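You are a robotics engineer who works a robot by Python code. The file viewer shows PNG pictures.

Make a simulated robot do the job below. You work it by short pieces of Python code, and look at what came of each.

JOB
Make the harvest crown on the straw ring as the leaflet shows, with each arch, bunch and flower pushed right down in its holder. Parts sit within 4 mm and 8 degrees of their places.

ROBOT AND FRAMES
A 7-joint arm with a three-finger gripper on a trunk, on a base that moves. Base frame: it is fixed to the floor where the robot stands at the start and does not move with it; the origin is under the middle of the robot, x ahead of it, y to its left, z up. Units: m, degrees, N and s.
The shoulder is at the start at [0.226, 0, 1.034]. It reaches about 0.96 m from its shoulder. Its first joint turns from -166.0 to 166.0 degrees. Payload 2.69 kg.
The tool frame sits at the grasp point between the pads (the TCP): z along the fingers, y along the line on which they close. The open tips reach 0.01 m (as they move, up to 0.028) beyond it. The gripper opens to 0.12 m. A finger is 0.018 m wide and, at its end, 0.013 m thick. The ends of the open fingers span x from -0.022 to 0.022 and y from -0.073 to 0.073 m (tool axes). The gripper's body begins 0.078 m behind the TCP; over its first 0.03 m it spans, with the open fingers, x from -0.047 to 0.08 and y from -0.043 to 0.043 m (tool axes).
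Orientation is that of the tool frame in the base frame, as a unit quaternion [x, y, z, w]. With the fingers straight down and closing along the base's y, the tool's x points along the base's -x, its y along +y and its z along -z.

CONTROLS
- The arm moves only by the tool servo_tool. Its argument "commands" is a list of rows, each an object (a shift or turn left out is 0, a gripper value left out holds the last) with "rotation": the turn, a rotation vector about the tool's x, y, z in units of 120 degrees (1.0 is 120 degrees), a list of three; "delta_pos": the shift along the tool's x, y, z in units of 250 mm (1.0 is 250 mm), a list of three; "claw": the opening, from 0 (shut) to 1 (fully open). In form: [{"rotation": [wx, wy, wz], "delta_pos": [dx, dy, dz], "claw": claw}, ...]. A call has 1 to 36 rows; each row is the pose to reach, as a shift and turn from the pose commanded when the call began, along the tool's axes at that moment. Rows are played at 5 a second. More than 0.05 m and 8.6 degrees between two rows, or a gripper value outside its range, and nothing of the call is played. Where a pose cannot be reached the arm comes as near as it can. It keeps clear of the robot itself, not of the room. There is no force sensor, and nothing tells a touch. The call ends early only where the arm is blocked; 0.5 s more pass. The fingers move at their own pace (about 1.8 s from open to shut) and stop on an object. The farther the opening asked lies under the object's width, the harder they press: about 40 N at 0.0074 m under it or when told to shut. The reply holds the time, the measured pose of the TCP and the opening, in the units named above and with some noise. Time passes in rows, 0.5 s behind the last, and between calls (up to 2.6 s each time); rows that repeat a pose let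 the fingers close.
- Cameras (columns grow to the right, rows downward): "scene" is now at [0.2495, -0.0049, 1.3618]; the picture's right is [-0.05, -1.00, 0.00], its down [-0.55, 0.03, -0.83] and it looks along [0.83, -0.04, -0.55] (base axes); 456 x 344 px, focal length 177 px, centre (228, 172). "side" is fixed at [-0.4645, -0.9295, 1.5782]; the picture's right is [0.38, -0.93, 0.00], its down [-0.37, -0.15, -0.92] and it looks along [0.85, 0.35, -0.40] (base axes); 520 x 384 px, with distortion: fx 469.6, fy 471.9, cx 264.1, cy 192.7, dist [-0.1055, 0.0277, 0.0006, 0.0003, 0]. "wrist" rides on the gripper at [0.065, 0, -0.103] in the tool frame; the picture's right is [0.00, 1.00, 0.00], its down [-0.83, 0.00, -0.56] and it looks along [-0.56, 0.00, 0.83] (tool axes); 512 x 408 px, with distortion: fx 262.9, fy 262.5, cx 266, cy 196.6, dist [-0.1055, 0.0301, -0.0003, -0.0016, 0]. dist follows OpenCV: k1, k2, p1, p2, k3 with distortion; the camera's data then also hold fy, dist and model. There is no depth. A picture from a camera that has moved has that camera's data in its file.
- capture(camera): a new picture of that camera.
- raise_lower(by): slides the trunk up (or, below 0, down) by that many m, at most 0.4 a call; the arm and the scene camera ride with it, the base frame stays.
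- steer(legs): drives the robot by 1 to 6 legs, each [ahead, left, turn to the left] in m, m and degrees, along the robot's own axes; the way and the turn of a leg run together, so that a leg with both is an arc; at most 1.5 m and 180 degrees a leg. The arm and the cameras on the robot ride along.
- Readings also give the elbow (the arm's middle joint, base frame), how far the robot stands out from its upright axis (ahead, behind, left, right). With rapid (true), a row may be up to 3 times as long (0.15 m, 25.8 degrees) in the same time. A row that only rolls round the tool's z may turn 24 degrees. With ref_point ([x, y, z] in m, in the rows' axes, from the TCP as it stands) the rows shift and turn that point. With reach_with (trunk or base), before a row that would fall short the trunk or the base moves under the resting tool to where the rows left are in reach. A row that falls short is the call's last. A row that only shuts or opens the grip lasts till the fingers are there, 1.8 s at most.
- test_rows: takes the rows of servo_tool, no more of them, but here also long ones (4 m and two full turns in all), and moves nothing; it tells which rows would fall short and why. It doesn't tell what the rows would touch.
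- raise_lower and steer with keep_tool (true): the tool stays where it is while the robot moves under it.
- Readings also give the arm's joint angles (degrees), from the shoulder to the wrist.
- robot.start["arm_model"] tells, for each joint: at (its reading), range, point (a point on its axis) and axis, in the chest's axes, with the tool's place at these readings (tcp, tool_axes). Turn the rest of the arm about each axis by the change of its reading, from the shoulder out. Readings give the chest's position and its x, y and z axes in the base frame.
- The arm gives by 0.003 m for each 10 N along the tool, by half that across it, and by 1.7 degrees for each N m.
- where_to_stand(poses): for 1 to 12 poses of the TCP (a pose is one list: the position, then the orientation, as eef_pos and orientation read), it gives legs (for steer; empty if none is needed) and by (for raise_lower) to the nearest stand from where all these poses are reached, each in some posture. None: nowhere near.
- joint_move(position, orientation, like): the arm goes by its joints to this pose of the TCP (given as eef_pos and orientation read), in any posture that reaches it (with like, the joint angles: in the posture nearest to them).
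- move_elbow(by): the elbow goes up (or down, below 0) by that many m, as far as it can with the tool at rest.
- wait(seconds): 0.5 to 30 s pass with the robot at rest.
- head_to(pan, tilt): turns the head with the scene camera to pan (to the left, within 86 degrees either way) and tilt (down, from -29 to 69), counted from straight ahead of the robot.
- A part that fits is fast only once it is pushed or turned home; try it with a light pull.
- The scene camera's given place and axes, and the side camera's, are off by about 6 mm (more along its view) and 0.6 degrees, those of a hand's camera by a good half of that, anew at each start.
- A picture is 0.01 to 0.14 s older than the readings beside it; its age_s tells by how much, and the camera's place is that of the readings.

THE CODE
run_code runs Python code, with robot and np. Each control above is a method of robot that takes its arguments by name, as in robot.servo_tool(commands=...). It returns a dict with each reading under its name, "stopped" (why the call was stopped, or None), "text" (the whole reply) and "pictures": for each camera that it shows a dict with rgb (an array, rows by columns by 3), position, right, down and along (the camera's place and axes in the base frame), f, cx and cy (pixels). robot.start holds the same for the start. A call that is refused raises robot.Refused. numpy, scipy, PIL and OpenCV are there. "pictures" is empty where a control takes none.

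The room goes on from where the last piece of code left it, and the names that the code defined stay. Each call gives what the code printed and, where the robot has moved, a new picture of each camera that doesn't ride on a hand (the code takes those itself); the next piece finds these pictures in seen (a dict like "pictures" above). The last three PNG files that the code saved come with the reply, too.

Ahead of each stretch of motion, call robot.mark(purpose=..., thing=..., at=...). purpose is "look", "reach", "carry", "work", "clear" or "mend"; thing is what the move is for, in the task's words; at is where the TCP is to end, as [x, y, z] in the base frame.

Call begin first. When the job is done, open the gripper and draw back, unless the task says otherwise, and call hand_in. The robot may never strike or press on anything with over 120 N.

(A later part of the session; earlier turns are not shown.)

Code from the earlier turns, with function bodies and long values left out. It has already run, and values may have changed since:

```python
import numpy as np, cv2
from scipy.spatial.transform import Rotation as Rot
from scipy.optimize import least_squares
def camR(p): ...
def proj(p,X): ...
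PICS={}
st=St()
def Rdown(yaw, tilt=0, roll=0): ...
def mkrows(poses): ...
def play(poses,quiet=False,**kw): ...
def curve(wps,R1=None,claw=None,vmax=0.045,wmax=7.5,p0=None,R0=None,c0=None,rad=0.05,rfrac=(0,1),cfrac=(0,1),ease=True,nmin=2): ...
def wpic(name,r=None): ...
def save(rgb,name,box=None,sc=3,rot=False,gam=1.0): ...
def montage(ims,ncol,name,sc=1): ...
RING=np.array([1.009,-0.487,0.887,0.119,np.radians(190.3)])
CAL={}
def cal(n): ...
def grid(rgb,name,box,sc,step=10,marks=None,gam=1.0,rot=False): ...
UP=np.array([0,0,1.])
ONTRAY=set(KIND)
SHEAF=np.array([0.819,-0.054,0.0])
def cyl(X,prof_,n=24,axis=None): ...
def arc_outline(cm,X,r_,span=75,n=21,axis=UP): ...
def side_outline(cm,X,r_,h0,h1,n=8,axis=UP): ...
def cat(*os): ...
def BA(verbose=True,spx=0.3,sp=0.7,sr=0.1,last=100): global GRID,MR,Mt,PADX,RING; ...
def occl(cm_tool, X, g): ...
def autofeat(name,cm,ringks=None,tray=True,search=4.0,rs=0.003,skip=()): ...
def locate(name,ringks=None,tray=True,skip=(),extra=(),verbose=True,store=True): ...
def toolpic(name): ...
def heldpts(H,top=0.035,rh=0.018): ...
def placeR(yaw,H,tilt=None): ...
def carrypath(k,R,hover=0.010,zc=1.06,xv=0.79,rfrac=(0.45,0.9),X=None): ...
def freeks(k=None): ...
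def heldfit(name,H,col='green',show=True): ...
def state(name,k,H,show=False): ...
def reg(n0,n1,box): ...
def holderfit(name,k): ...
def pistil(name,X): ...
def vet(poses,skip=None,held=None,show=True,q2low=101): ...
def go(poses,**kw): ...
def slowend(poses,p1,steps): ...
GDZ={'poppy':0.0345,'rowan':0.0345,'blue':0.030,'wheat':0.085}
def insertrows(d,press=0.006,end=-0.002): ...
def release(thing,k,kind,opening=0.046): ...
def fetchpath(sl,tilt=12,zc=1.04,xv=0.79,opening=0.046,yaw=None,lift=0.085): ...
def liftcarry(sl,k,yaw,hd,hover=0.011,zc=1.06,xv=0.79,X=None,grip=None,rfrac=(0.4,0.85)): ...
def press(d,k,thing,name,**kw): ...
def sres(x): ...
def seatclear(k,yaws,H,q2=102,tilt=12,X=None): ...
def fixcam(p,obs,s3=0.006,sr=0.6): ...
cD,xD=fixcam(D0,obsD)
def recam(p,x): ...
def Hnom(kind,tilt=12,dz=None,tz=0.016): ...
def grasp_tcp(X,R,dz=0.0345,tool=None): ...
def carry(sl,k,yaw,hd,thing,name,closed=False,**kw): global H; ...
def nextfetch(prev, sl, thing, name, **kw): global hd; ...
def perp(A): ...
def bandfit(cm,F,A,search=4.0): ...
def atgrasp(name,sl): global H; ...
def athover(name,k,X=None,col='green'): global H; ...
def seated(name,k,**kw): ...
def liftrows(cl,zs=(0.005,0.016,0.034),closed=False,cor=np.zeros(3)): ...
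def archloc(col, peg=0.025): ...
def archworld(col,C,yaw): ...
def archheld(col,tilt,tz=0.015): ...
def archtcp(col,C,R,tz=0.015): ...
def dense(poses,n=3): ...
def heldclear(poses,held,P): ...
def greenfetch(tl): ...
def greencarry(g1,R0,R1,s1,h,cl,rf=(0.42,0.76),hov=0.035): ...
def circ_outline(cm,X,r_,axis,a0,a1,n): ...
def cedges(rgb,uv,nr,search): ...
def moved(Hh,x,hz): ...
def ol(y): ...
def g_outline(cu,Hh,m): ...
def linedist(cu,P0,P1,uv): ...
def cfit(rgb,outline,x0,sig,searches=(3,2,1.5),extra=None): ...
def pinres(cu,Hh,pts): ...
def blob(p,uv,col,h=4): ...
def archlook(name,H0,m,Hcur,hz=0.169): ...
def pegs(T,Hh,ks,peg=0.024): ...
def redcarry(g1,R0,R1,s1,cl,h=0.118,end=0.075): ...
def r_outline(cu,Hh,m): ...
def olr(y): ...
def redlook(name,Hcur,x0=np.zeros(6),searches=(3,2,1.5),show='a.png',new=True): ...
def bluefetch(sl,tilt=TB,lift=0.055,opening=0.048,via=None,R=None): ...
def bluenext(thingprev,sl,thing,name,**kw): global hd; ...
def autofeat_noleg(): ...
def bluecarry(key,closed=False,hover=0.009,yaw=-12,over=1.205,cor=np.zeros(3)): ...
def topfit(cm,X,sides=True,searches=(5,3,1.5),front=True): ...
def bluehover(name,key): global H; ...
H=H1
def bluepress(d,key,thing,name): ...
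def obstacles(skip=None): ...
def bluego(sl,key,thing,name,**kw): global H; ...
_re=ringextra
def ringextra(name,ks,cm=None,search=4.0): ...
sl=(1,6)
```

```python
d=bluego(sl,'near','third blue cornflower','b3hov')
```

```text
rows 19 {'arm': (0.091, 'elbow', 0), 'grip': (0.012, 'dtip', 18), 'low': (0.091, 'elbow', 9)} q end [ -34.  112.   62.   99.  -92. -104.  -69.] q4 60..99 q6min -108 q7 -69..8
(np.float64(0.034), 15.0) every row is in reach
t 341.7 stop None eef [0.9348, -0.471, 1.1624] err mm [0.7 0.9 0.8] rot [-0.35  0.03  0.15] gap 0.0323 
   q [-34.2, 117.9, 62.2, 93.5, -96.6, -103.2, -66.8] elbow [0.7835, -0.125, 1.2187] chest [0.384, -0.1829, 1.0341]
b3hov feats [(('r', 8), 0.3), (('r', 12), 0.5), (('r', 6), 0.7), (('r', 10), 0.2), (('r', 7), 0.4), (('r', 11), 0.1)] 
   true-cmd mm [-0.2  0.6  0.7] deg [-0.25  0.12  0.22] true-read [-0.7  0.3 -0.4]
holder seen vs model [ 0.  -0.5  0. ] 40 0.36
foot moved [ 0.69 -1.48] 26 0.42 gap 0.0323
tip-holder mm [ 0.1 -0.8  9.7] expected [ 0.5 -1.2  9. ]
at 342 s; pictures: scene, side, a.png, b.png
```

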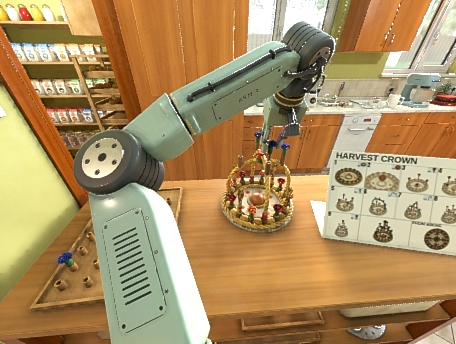

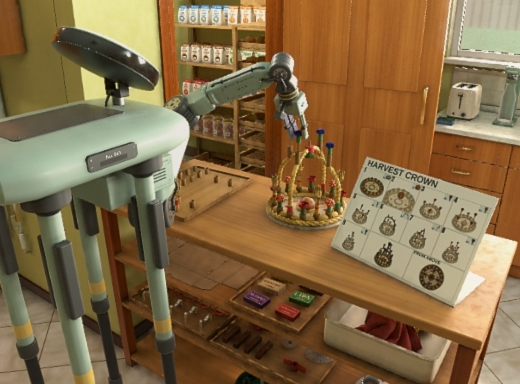

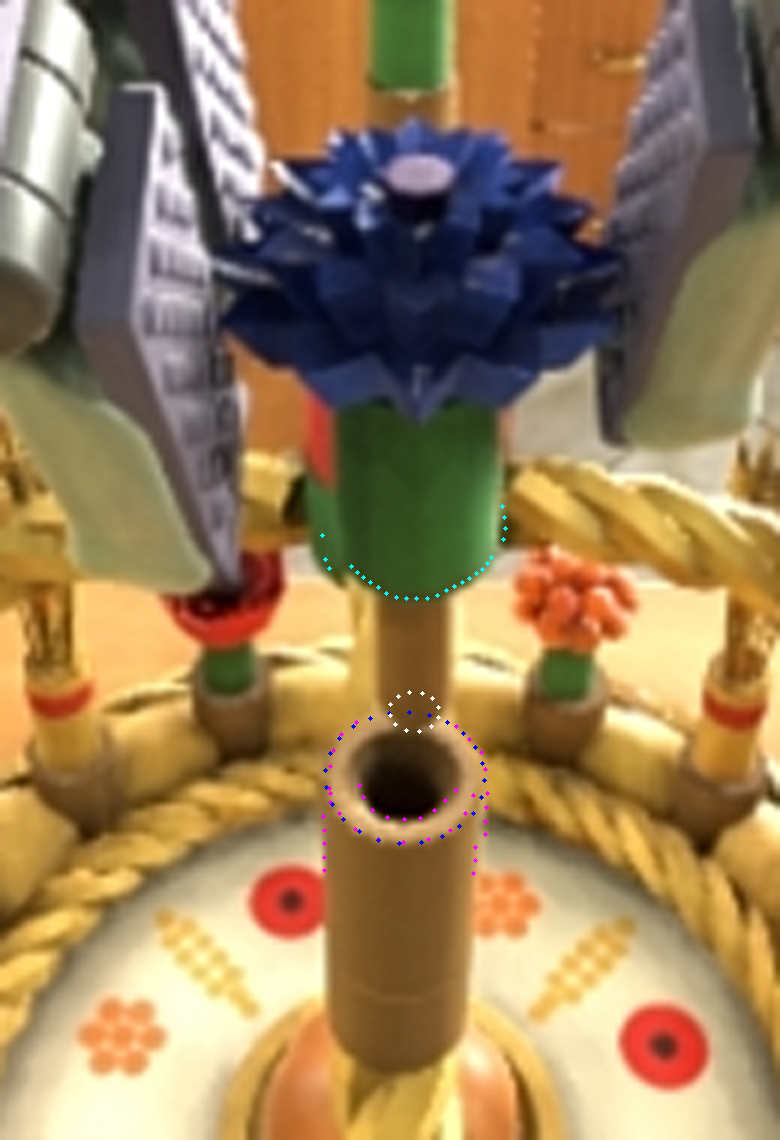

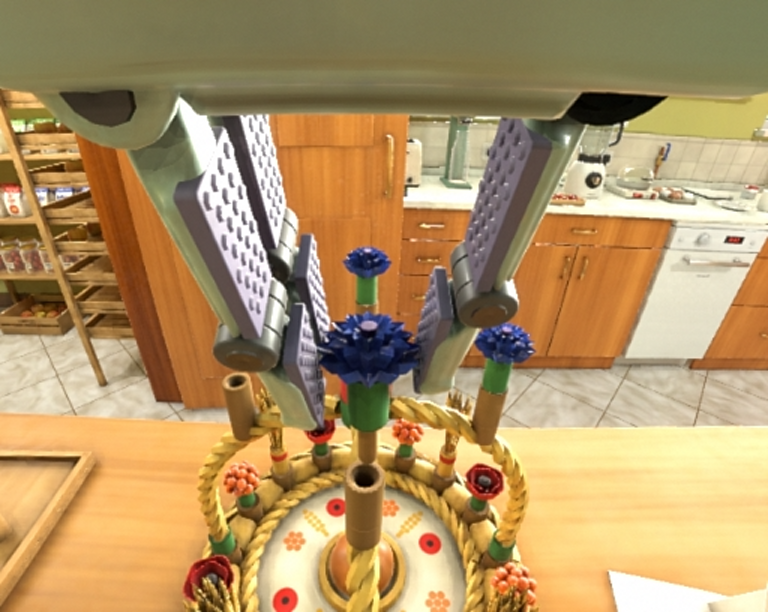

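```python
bluepress(np.array([0.0003,-0.0009,0.0088]),'near','third blue cornflower','b3pr')
save(PICS['b3pr']['rgb'],'b.png',(150,120,330,290),6,rot=True)
```

```text
t 343.8 stop None eef [0.9347, -0.4701, 1.1303] err mm [0.9 0.9 3. ] rot [-0.28 -0.2   0.29] gap 0.0323 
   q [-35.9, 115.6, 63.8, 98.4, -95.2, -100.6, -69.1] elbow [0.7875, -0.1141, 1.2035] chest [0.3839, -0.1828, 1.0339]
foot by hand vs model [ 0.6 -0.1  1.3]
at 344 s; pictures: scene, side, a.png, b.png
```

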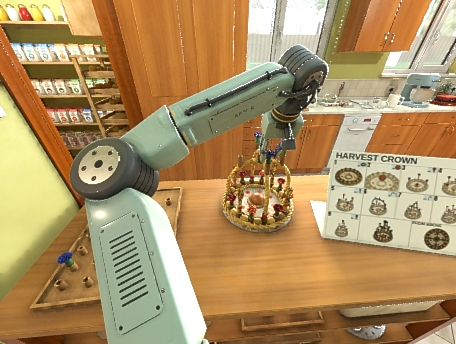

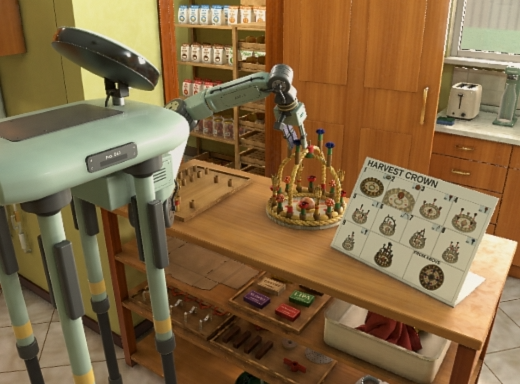

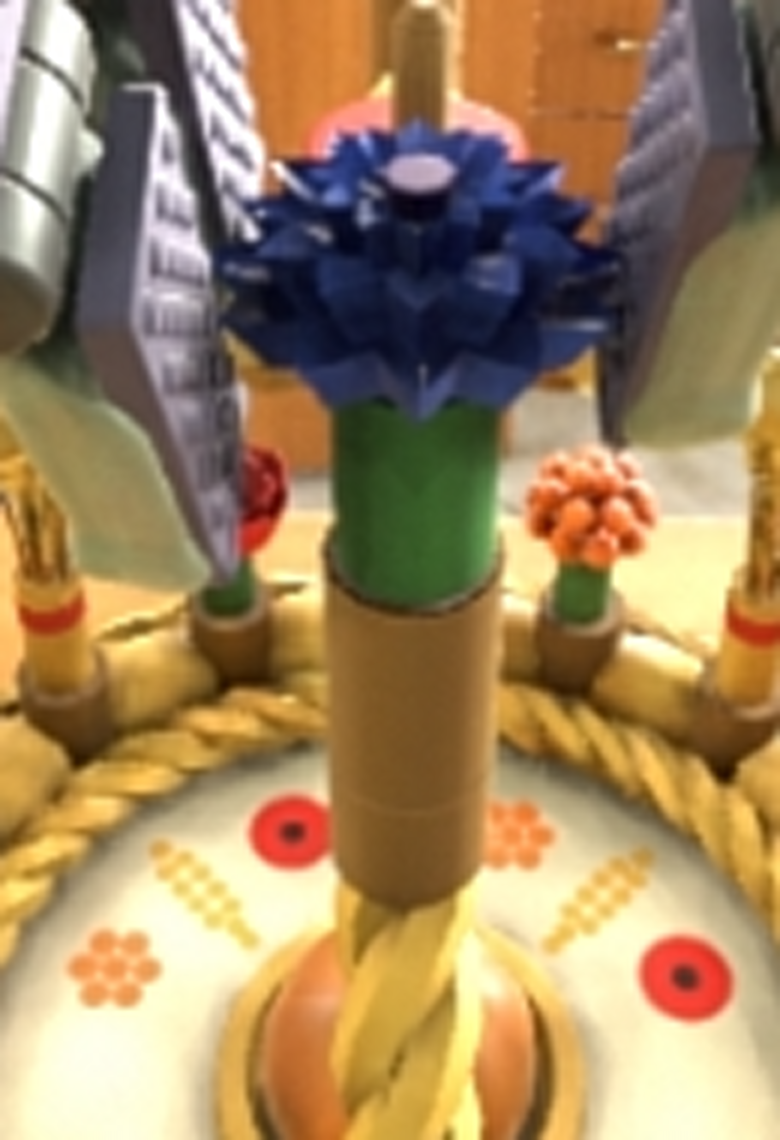

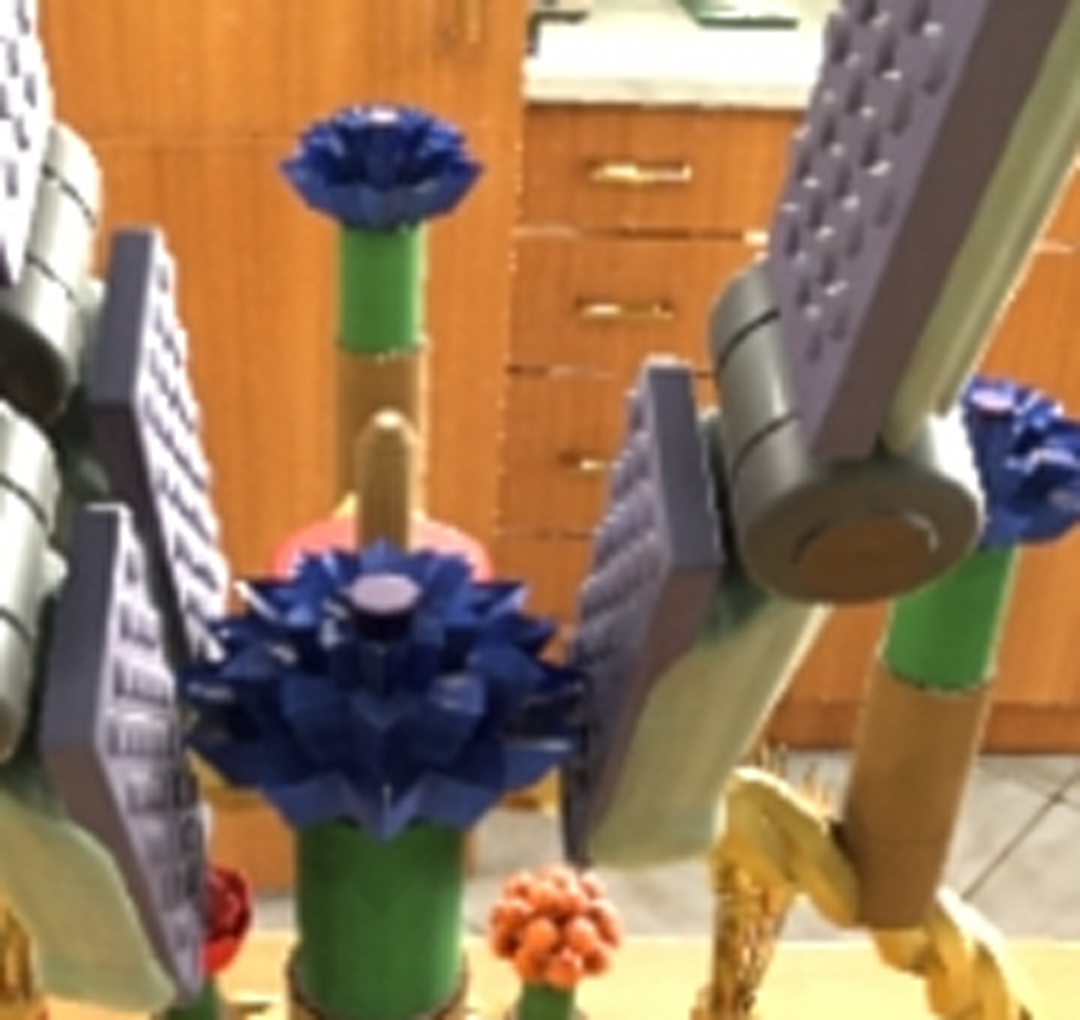

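```python
sl=(1,1);bluenext('third blue cornflower',sl,'fourth blue cornflower','b4at',lift=0.05,tilt=24)
```

```text
rows 18 {'arm': (0.128, 'wrist', 0), 'grip': (0.019, 'stip', 0), 'low': (0.144, 'elbow', 5)} q end [-105.   71.   59.  106.  -80. -100.    4.] q4 95..116 q6min -107 q7 -65..4
every row is in reach
t 348.9 stop None eef [0.8955, 0.1349, 0.9134] err mm [-2.4  1.  -2.6] rot [ 0.06 -0.09  0.13] gap 0.0482 
   q [-110.2, 79.1, 66.8, 106.4, -86.6, -91.0, 2.6] elbow [0.4719, 0.1509, 0.9804] chest [0.3848, -0.1826, 1.0332]
b4at feats [((1, 1), 0.3)] 
   true-cmd mm [-1.6  0.1 -1.7] deg [ 0.   -0.1   0.09] true-read [ 0.1 -1.2  0.2]
foot vs slot [-1.1  0.4  0. ] 29 0.23
head in tool [-1.1  0.4 11.7]
at 349 s; pictures: scene, side, a.png
```

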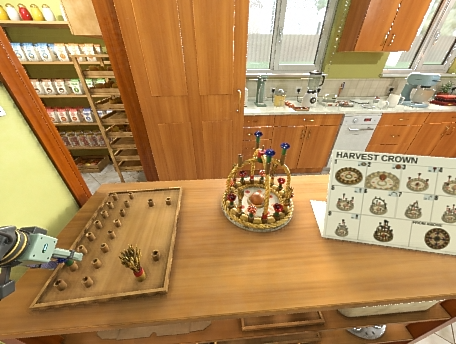

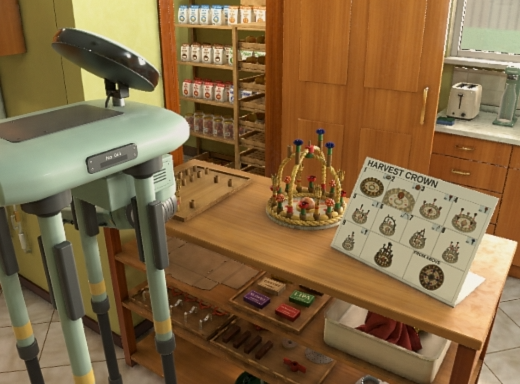

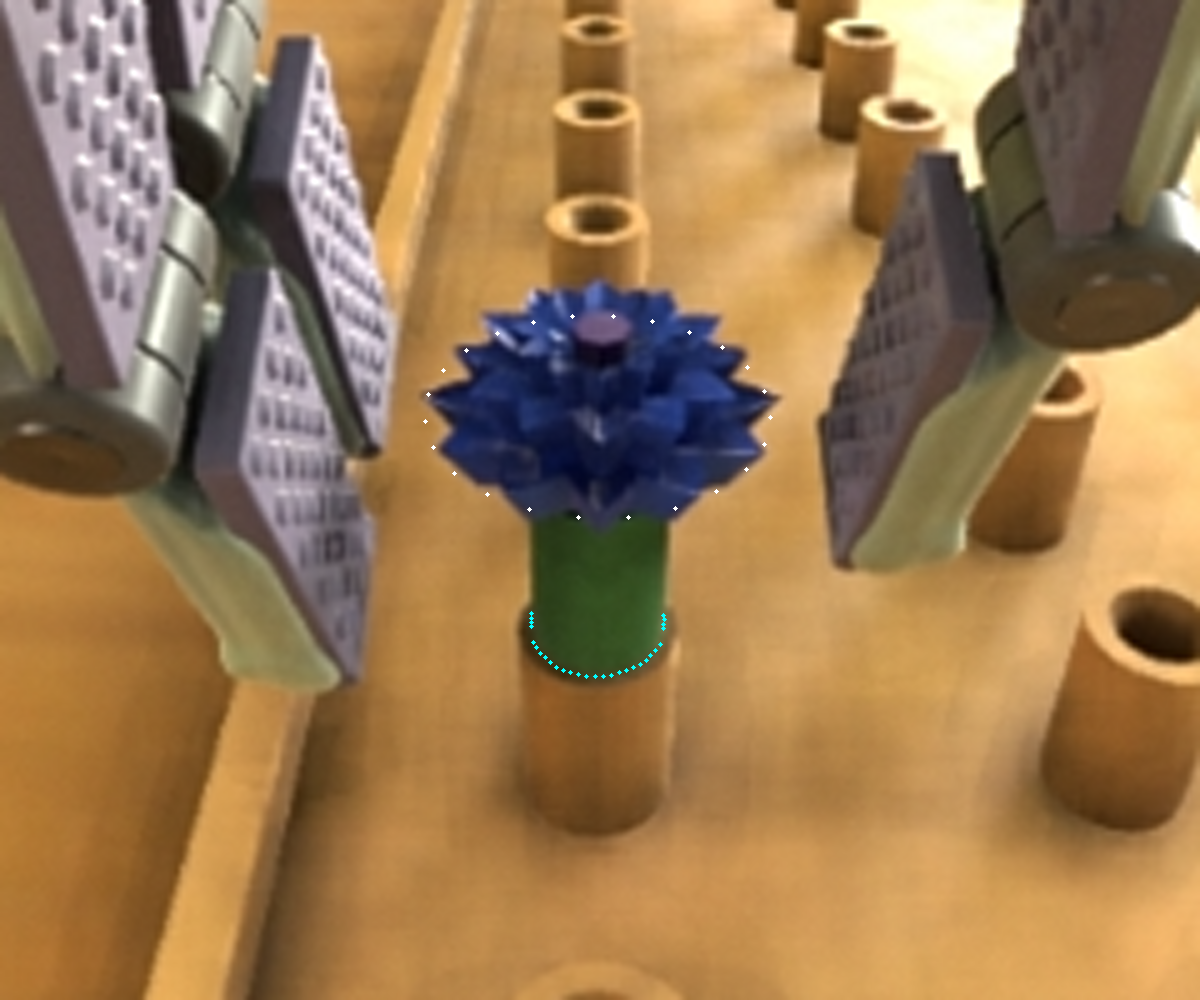

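```python
d=bluego(sl,'left','fourth blue cornflower','b4hov')
```

```text
rows 18 {'arm': (0.07, 'wrist', 17), 'grip': (0.012, 'dtip', 17), 'low': (0.151, 'elbow', 8)} q end [-39. 111.  67.  88. -91. -99. -54.] q4 79..108 q6min -103 q7 -54..2
(np.float64(0.033), 14.0) every row is in reach
t 353.9 stop None eef [1.0263, -0.4092, 1.1463] err mm [1.4 1.6 0.7] rot [0.01 0.08 0.38] gap 0.0334 
   q [-38.7, 115.4, 66.8, 83.5, -94.6, -99.4, -51.4] elbow [0.7823, -0.0996, 1.2029] chest [0.3846, -0.183, 1.0356]
b4hov feats [(('r', 6), 0.2)] 
   true-cmd mm [0.7 1.3 0.9] deg [-0.03  0.11  0.35] true-read [0.2 0.3 0.1]
holder seen vs model [0.8 0.3 0. ] 40 0.24
foot moved [ 0.56 -0.2 ] 29 0.12 gap 0.0334
tip-holder mm [0.2 0.8 9.9] expected [ 0.2 -0.   9. ]
at 354 s; pictures: scene, side, a.png, b.png
```

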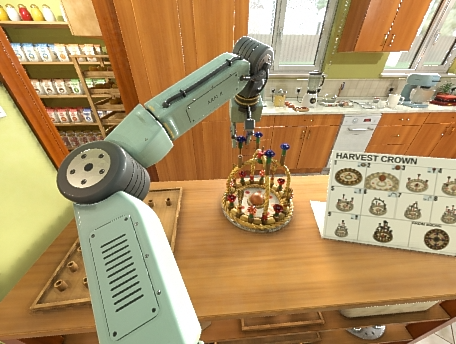

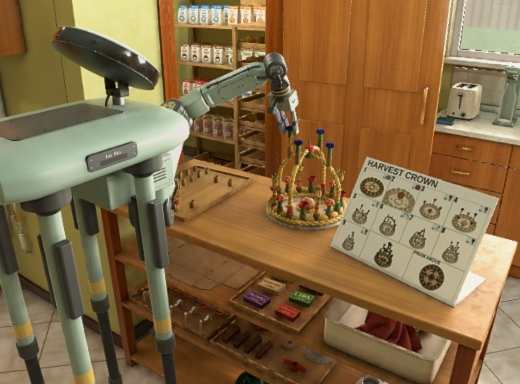

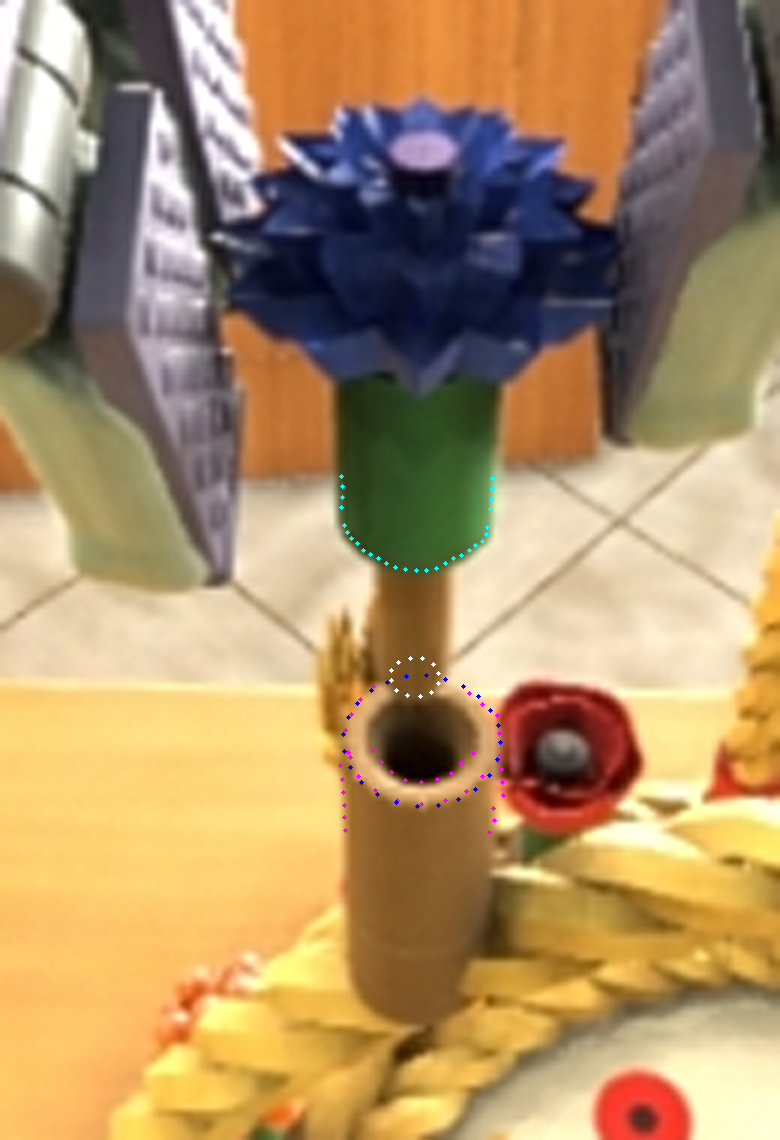

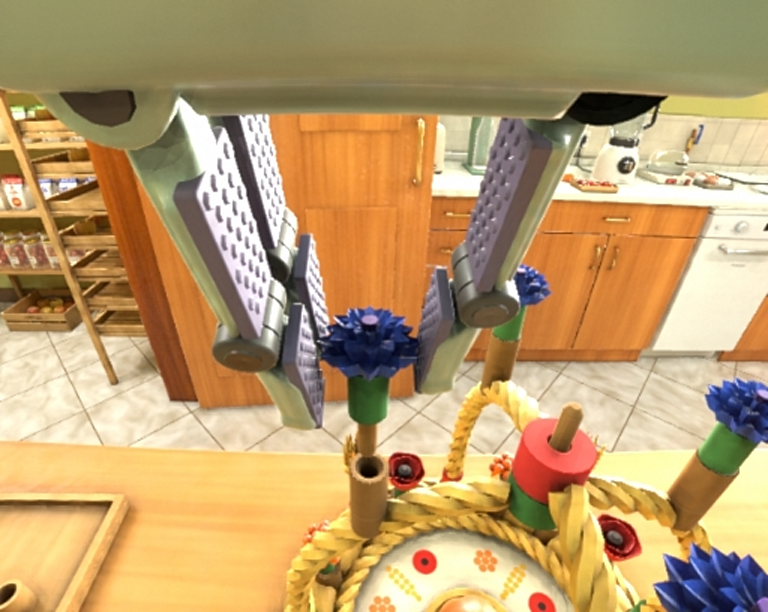

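```python
bluepress(np.array([0.0003,0.0004,0.009]),'left','fourth blue cornflower','b4pr')
ims=[]
for n in PICS:
    if 'cmd' not in PICS[n]: continue
    cm=cal(n);X=np.array([0.818,-0.055,0.88]);c_=(X-cm['position'])@camR(cm)
    if c_[2]>0.03 and abs(c_[0]/c_[2])<1.1 and abs(c_[1]/c_[2])<1:
        uv=proj(cm,X)
        if 0<uv[0]<512 and 0<uv[1]<330: print(n,uv.round(0),round(c_[2],2),n in CAL)
```

```text
t 356.0 stop None eef [1.0241, -0.4087, 1.1142] err mm [-0.5  2.5  3.1] rot [-0.13  0.09  0.47] gap 0.0334 
   q [-40.3, 112.9, 68.3, 88.2, -93.3, -96.9, -53.7] elbow [0.7876, -0.0899, 1.1902] chest [0.3844, -0.183, 1.0352]
foot by hand vs model [0.5 1.2 0.4]
pass1 [219. 298.] 0.49 True
ball2 [320. 291.] 0.47 True
carry1 [463. 308.] 0.48 True
ring3 [434. 304.] 0.46 True
p1pre [72. 20.] 0.17 True
p1up [55. 20.] 0.15 True
rw0 [471.  44.] 0.22 True
r1at [ 40. 143.] 0.15 True
r1cl [ 41. 143.] 0.15 False
at 356 s; pictures: scene, side, a.png
```

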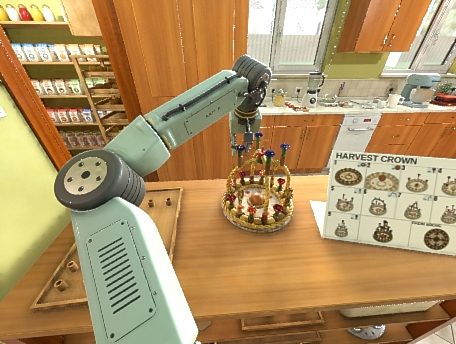

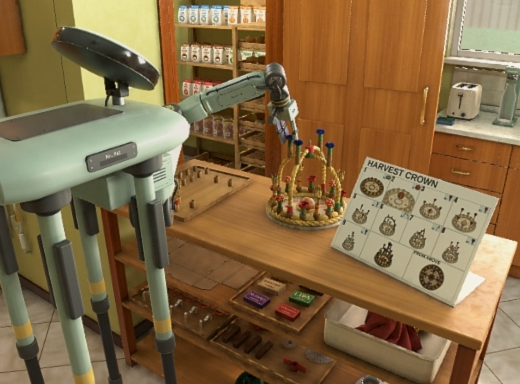

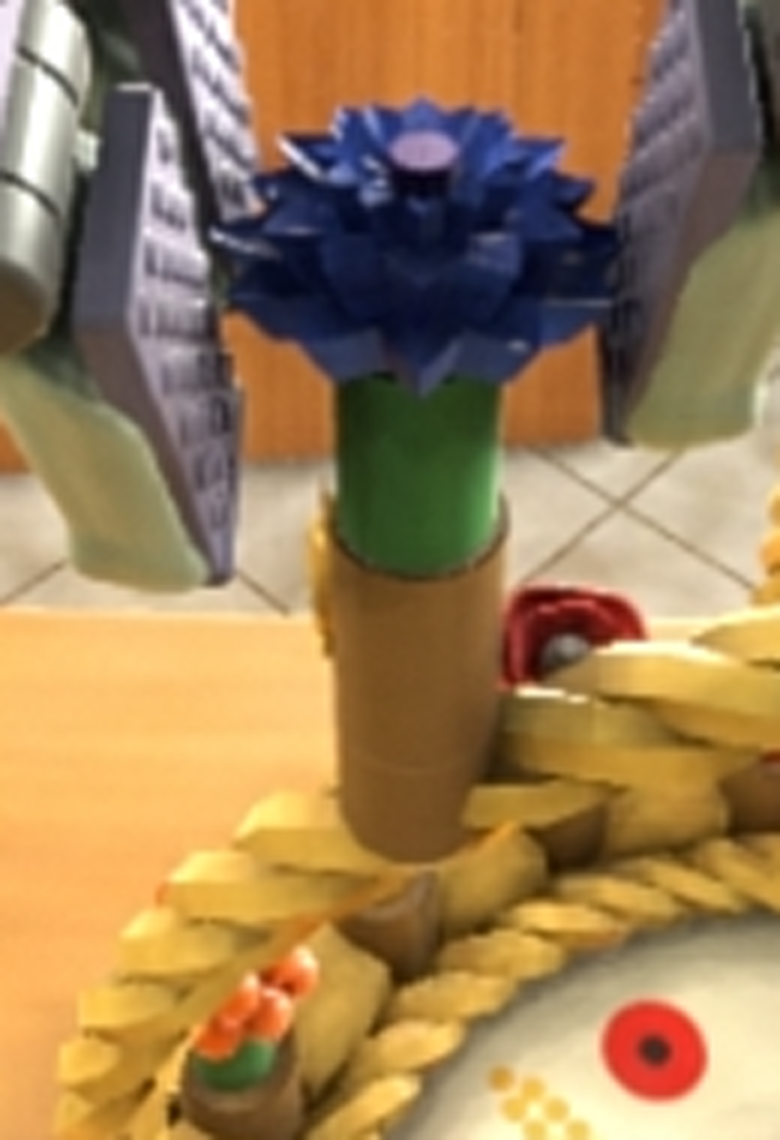

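```python
def s_outline(cm,X,m,ax=UP,band_only=False):
    r_=m['r']*1e-3;P=lambda z:X+ax*z*1e-3
    o=[arc_outline(cm,P(m['b0']),m['rb']*1e-3,span=75,n=15,axis=ax),side_outline(cm,X,m['rb']*1e-3,(m['b0']+1)*1e-3,(m['b1']-1)*1e-3,5,axis=ax)]
    if not band_only: o+=[arc_outline(cm,X,r_,span=75,n=15,axis=ax),side_outline(cm,X,r_,0.002,(m['b0']-2)*1e-3,6,axis=ax)]
    return cat(*o)
ms=dict(r=11,rb=11.2,b0=26,b1=38);X0=np.array([0.818,-0.055,0.848])
ims=[]
for n in('rw0','r1at','p1pre'):
    cm=cal(n);uv=proj(cm,X0+[0,0,0.03]);b=[int(np.clip(uv[0]-55,0,402)),int(np.clip(uv[1]-55,0,298))];b+=[b[0]+110,b[1]+110];print(n,b)
    ims.append(grid(cm['rgb'],None,b,5,marks=[s_outline(cm,X0,ms)[0]],rot=True))
montage(ims,3,'a.png')
pD=robot.capture(camera='side')['pictures']['side'];cD['rgb']=pD['rgb']
cm=cal('pass1');grid(cm['rgb'],'b.png',(179,268,259,378),8,marks=[proj(cm,X0+np.arange(0,0.13,0.02)[:,None]*UP)],rot=True)
save(PICS['leaf1']['rgb'],'c.png',None,2.5,rot=True)
```

```text
rw0 [402, 0, 512, 110]
r1at [0, 86, 110, 196]
p1pre [18, 0, 128, 110]
at 356 s; pictures: a.png, b.png, c.png
```

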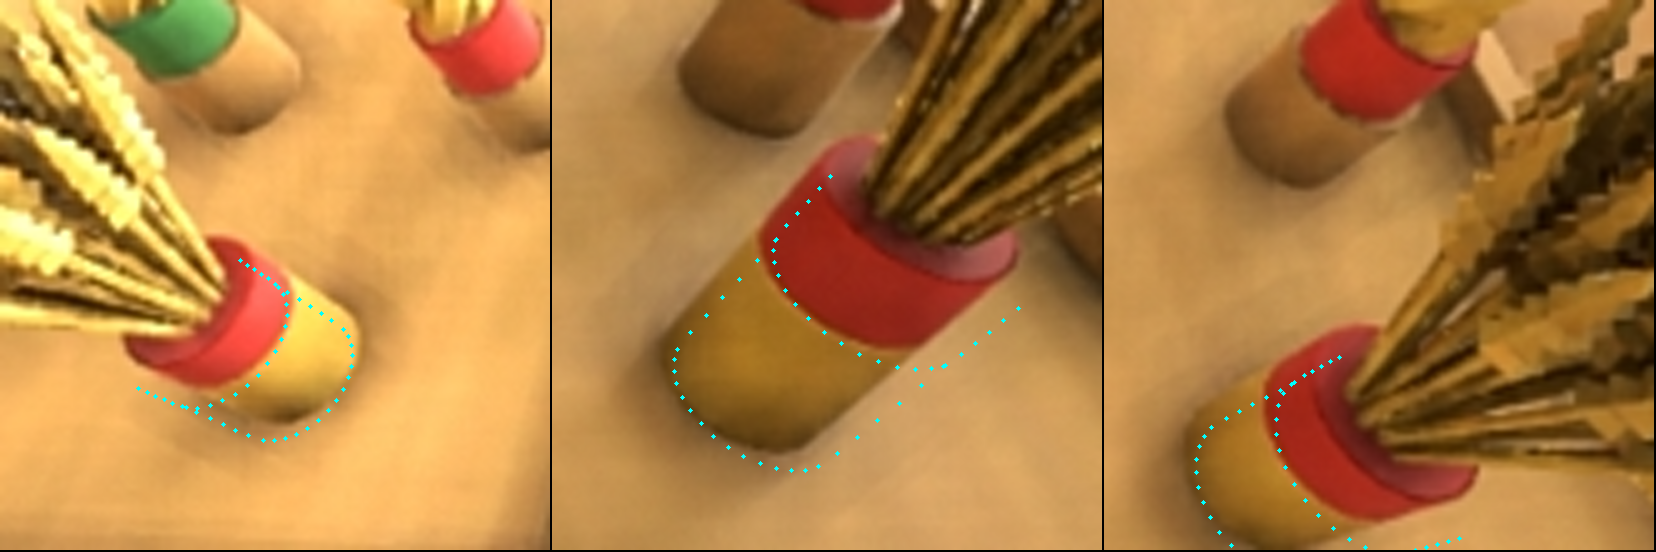

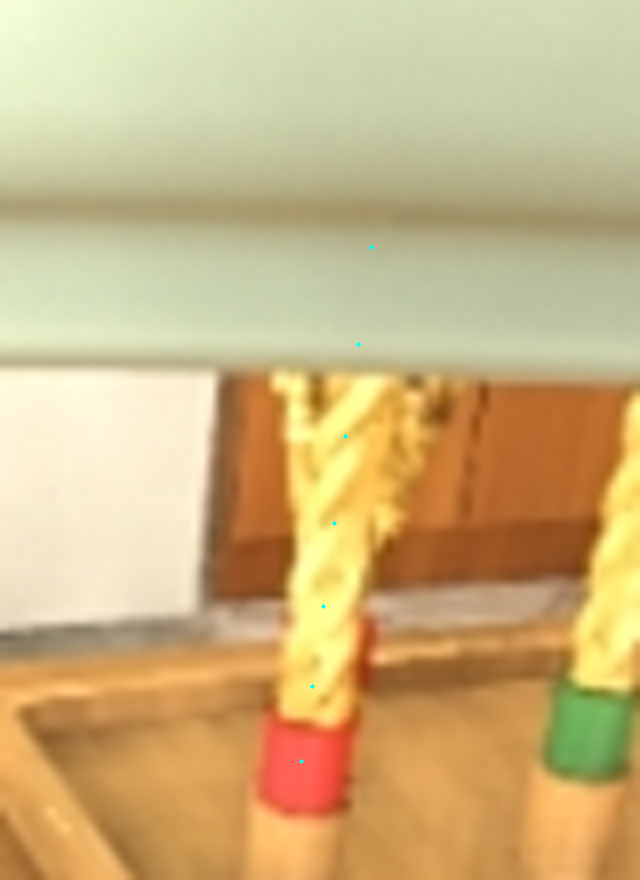

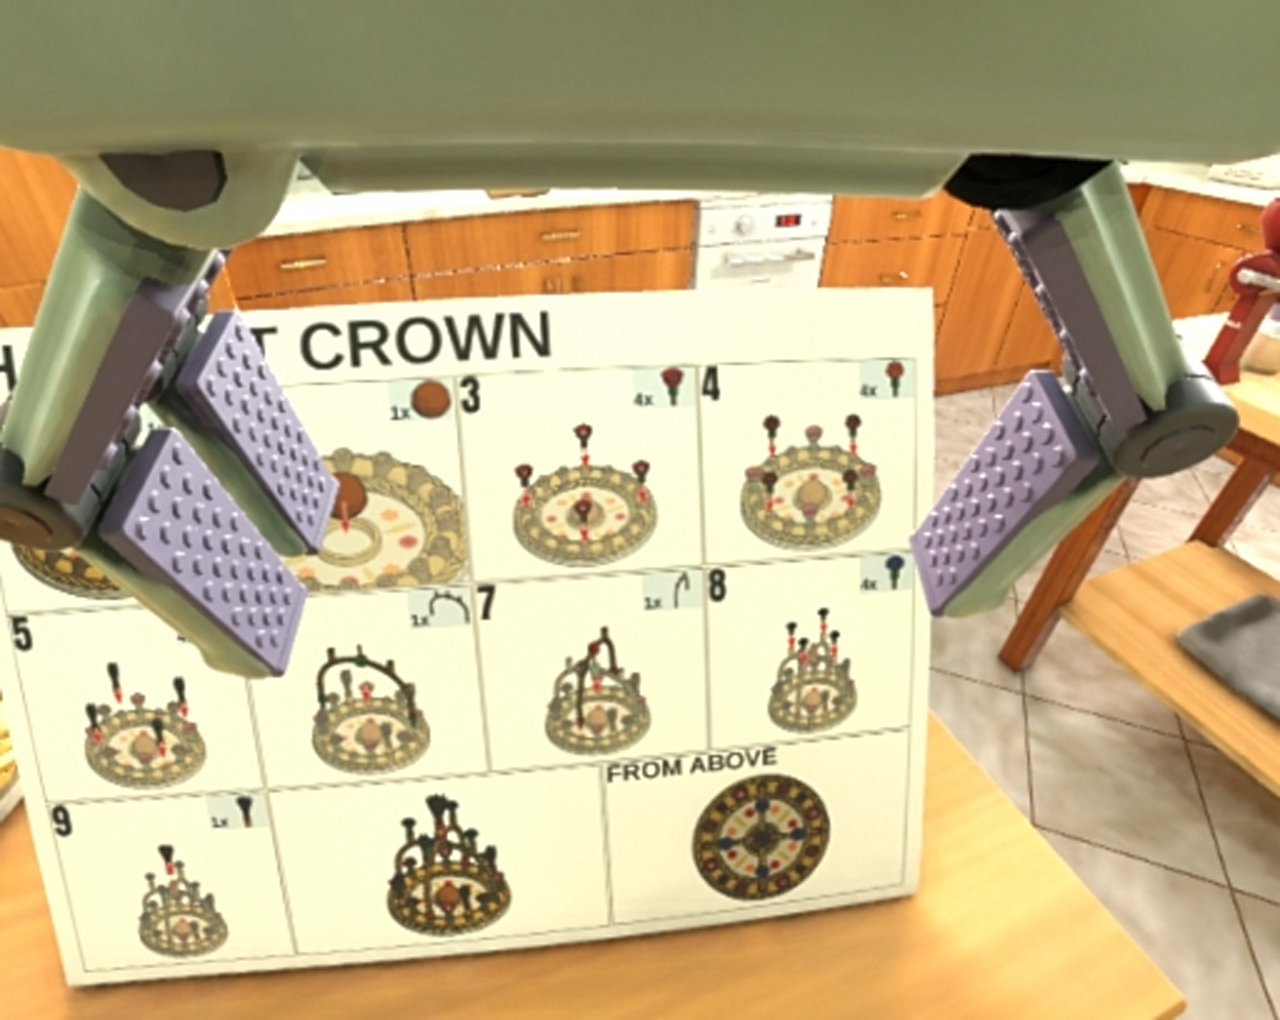

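```python
def s_out2(cm,X,m,ax=UP,band_only=False):
    a_=s_outline(cm,X,m,ax,band_only);P=X+ax*m['b1']*1e-3
    return cat(a_,circ_outline(cm,P,m['rb']*1e-3,ax,-70,70,11))
x=np.array([822,-54,848,10.5,11.2,26,39.]);names=['rw0','r1at','p1pre']
def mk(x): return x[:3]*1e-3,dict(r=x[3],rb=x[4],b0=x[5],b1=x[6])
for se in(4,3,2,1.5):
    EE=[]
    for n in names:
        uv,nr=s_out2(cal(n),*mk(x));E,ok=cedges(PICS[n]['rgb'],uv,nr,se);EE.append((E,ok,nr))
    o=least_squares(lambda y:np.concatenate([(((s_out2(cal(n),*mk(y))[0]-E)*nr).sum(1))[ok]/0.5 for n,(E,ok,nr) in zip(names,EE)]),x,loss='cauchy');x=o.x
print(x.round(1),np.median(abs(o.fun))*0.5);XS,ms=mk(x)
ims=[]
for n,(E,ok,nr) in zip(names,EE):
    cm=cal(n);uv=proj(cm,X0+[0,0,0.03]);b=[int(np.clip(uv[0]-55,0,402)),int(np.clip(uv[1]-55,0,298))];b+=[b[0]+110,b[1]+110]
    ims.append(grid(cm['rgb'],None,b,4,marks=[s_out2(cm,XS,ms)[0]],rot=True))
montage(ims,3,'a.png')
zs=np.arange(0.04,0.141,0.02)
grid(pD['rgb'],'b.png',(150,155,205,220),15,marks=[proj(cD,XS+zs[:,None]*UP)]+[(proj(cD,XS+zs[:,None]*UP+s_*0.02*np.array([0.56,-0.83,0])),(255,0,255)) for s_ in(-1,1)])
pS=robot.capture(camera='scene')['pictures']['scene']
save(PICS['p1pre']['rgb'],'c.png',(0,0,200,200),5,rot=True)
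```

```text
[821.1 -55.1 846.6  10.9  10.7  26.5  40.3] 0.2149399797145748
at 356 s; pictures: a.png, b.png, c.png
```

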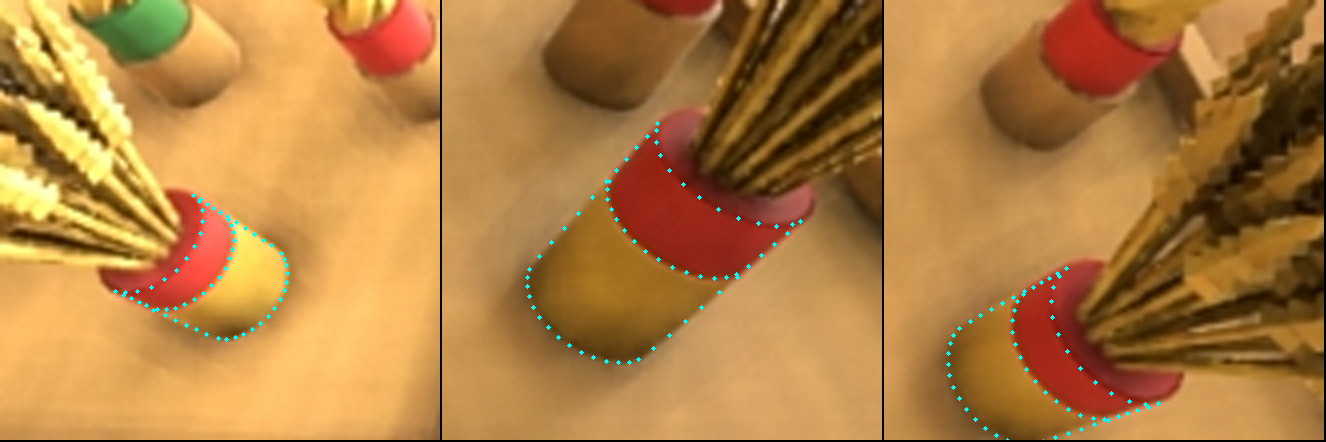

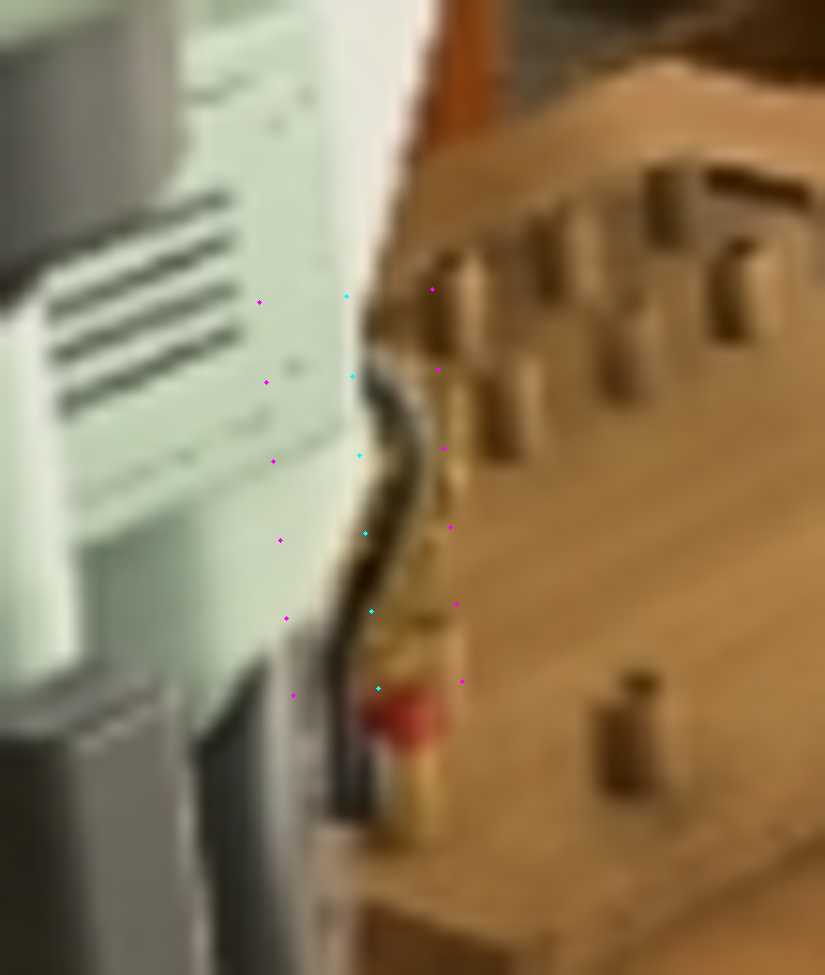

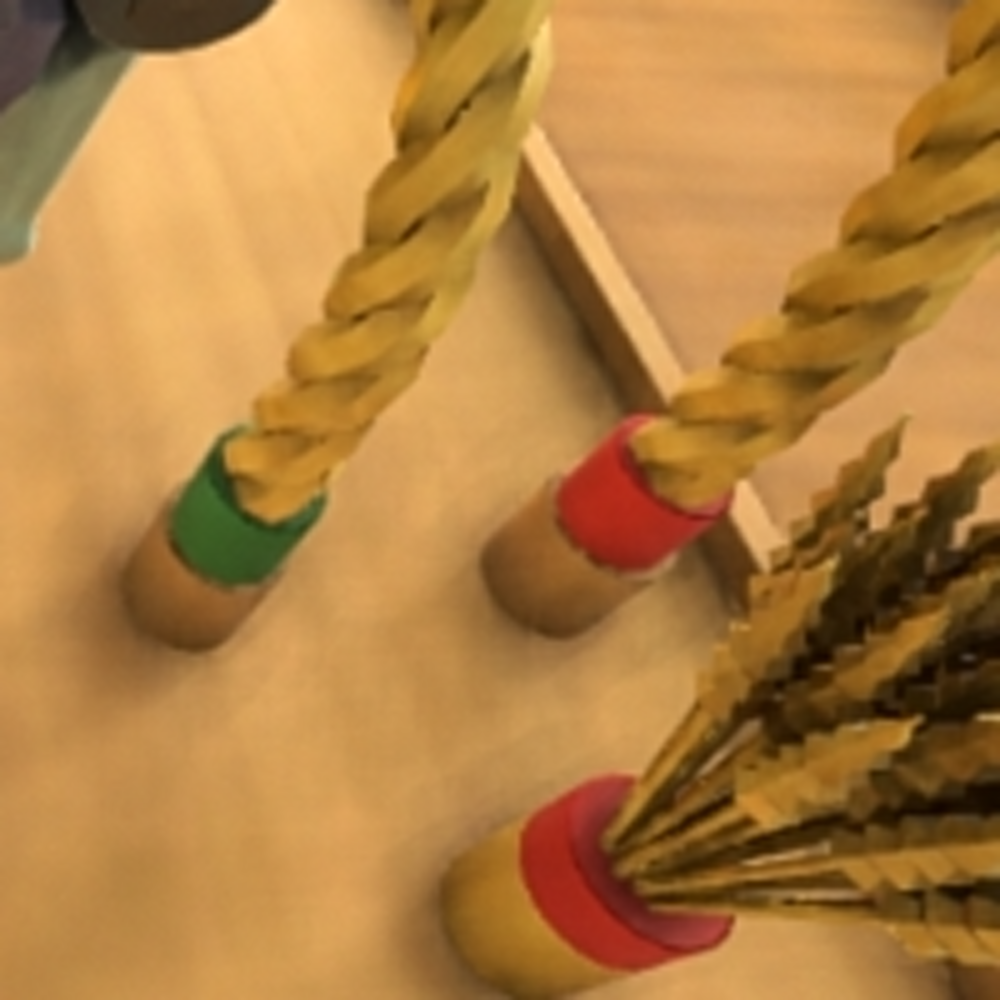

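```python
GDZ['sheaf']=0.104;SH0=SHEAF;SHEAF=None
PINB=RING[:3]+[0,0,0.2002]
def sheaffetch(tl,yaw=-9.3):
    R=Rdown(yaw,tl);g1=grasp_tcp(XS,R,GDZ['sheaf'])
    ps=curve([st.p+[0,0,0.06],[0.93,-0.25,1.15],[g1[0]+0.005,g1[1]-0.01,1.07],g1+[0,0,0.055]],R,claw=0.078/0.12,c0=0.4,rad=[0.03,0.1,0.04],rfrac=(0.25,0.7),cfrac=(0.3,0.75),vmax=0.048)
    return ps+[(g1+[0,0,0.042],R,0.078/0.12)],g1,R
def sheafcarry(g1,R0,F,A,cl,hover=0.0285):
    R=Rdown(-12,np.degrees(np.arccos(-R0.apply([0,0,1])[2])));R=Rot.align_vectors([UP],[R.apply(A)])[0]*R;hp=PINB+[0,0,hover]-R.apply(F)
    ps=[(g1+[0,0,z],R0,cl) for z in(0.005,0.016,0.034)]
    return ps+curve([g1+[0,0,0.09],[0.935,-0.30,hp[2]+0.035],[hp[0],hp[1],hp[2]+0.035],hp+[0,0,0.01]],R,p0=ps[-1][0],R0=R0,c0=cl,rad=[0.03,0.08,0.025],rfrac=(0.3,0.8),vmax=0.046)+[(hp,R,cl)],hp
for tl in(24,28,32):
    a1,g1,R0=sheaffetch(tl);A=R0.inv().apply(UP);F=R0.inv().apply(XS-g1);a2,hp=sheafcarry(g1,R0,F,A,0.4)
    print(tl);vet(a1[1:]+[(g1,R0,0.6)]);vet(a1[3:]+[(g1,R0,0.6)]+a2+[(hp-[0,0,0.033],a2[-1][1],0.4)])
    hl=np.array([[*(F+A*z),r_] for z,r_ in[(0.004,0.011),(0.02,0.011),(0.04,0.011),(0.07,0.02),(0.11,0.027)]]);print(heldclear(a2[3:-2],hl,obstacles()),robot.test_rows(commands=mkrows(a1[::2]+[(g1,R0,0.6)]+a2[2::2]+a2[-1:]))['text'])
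```

```text
24
rows 13 {'arm': (0.13, 'wrist', 0), 'grip': (0.029, 'stip', 0), 'low': (0.262, 'wrist', 5)} q end [-106.   75.   54.  138.  -93. -105.  -31.] q4 84..138 q6min -107 q7 -52..-31
rows 31 {'arm': (0.139, 'wrist', 30), 'grip': (0.061, 'dtip', 30), 'low': (0.262, 'wrist', 3)} q end [ -22.  117.   64.   70.  -88. -108.  -52.] q4 57..138 q6min -113 q7 -52..-31
(np.float64(0.026), 13.0) every row is in reach
28
rows 13 {'arm': (0.13, 'wrist', 0), 'grip': (0.029, 'stip', 0)} q end [-106.   71.   52.  140.  -90. -105.  -30.] q4 84..140 q6min -107 q7 -52..-30
rows 31 {'arm': (0.135, 'wrist', 30), 'grip': (0.06, 'dtip', 30), 'low': (0.265, 'wrist', 3)} q end [ -24.  116.   62.   75.  -85. -107.  -54.] q4 63..140 q6min -111 q7 -54..-30
(np.float64(0.026), 13.0) every row is in reach
32
rows 13 {'arm': (0.13, 'wrist', 0), 'grip': (0.03, 'stip', 0), 'low': (0.232, 'wrist', 4)} q end [-107.   66.   51.  142.  -87. -105.  -28.] q4 84..142 q6min -107 q7 -52..-28
rows 31 {'arm': (0.13, 'wrist', 30), 'grip': (0.059, 'dtip', 30), 'low': (0.232, 'wrist', 2)} q end [ -25.  114.   60.   80.  -80. -106.  -55.] q4 69..142 q6min -110 q7 -55..-28
(np.float64(0.026), 13.0) every row is in reach
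at 356 s; pictures: scene, side
```

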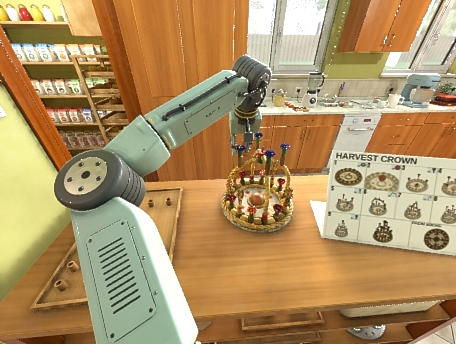

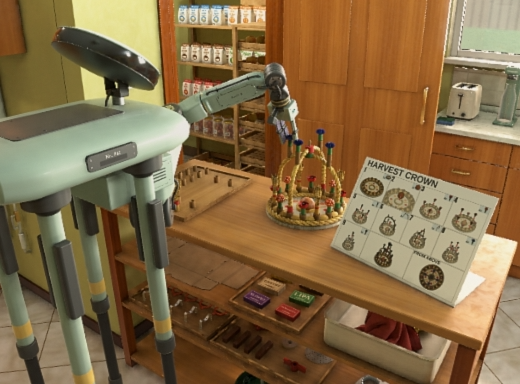

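```python
a1,g1,R0=sheaffetch(26)
robot.mark(purpose='clear',thing='fourth blue cornflower',at=[float(x) for x in st.p]);play([(st.p,st.R,0.4)],quiet=True)
robot.mark(purpose='reach',thing='top sheaf',at=[float(x) for x in g1]);r=go(a1)
p=wpic('s0');cm=cal('s0')
grid(p['rgb'],'a.png',(116,0,416,260),4,marks=[s_out2(cm,XS,ms)[0],(proj(cm,cyl(XS,[(0.025,0.122)],36)),(255,0,255))],rot=True)
```

```text
t 359.7 stop None eef [0.8153, -0.0543, 1.0053] err mm [-0.1 -0.1  1. ] rot [-0.2  -0.08  0.42] gap 0.0785 
   q [-109.7, 85.3, 52.5, 135.5, -100.8, -96.8, -30.7] elbow [0.4686, 0.1566, 1.0273] chest [0.3846, -0.1822, 1.0369]
at 360 s; pictures: scene, side, a.png
```

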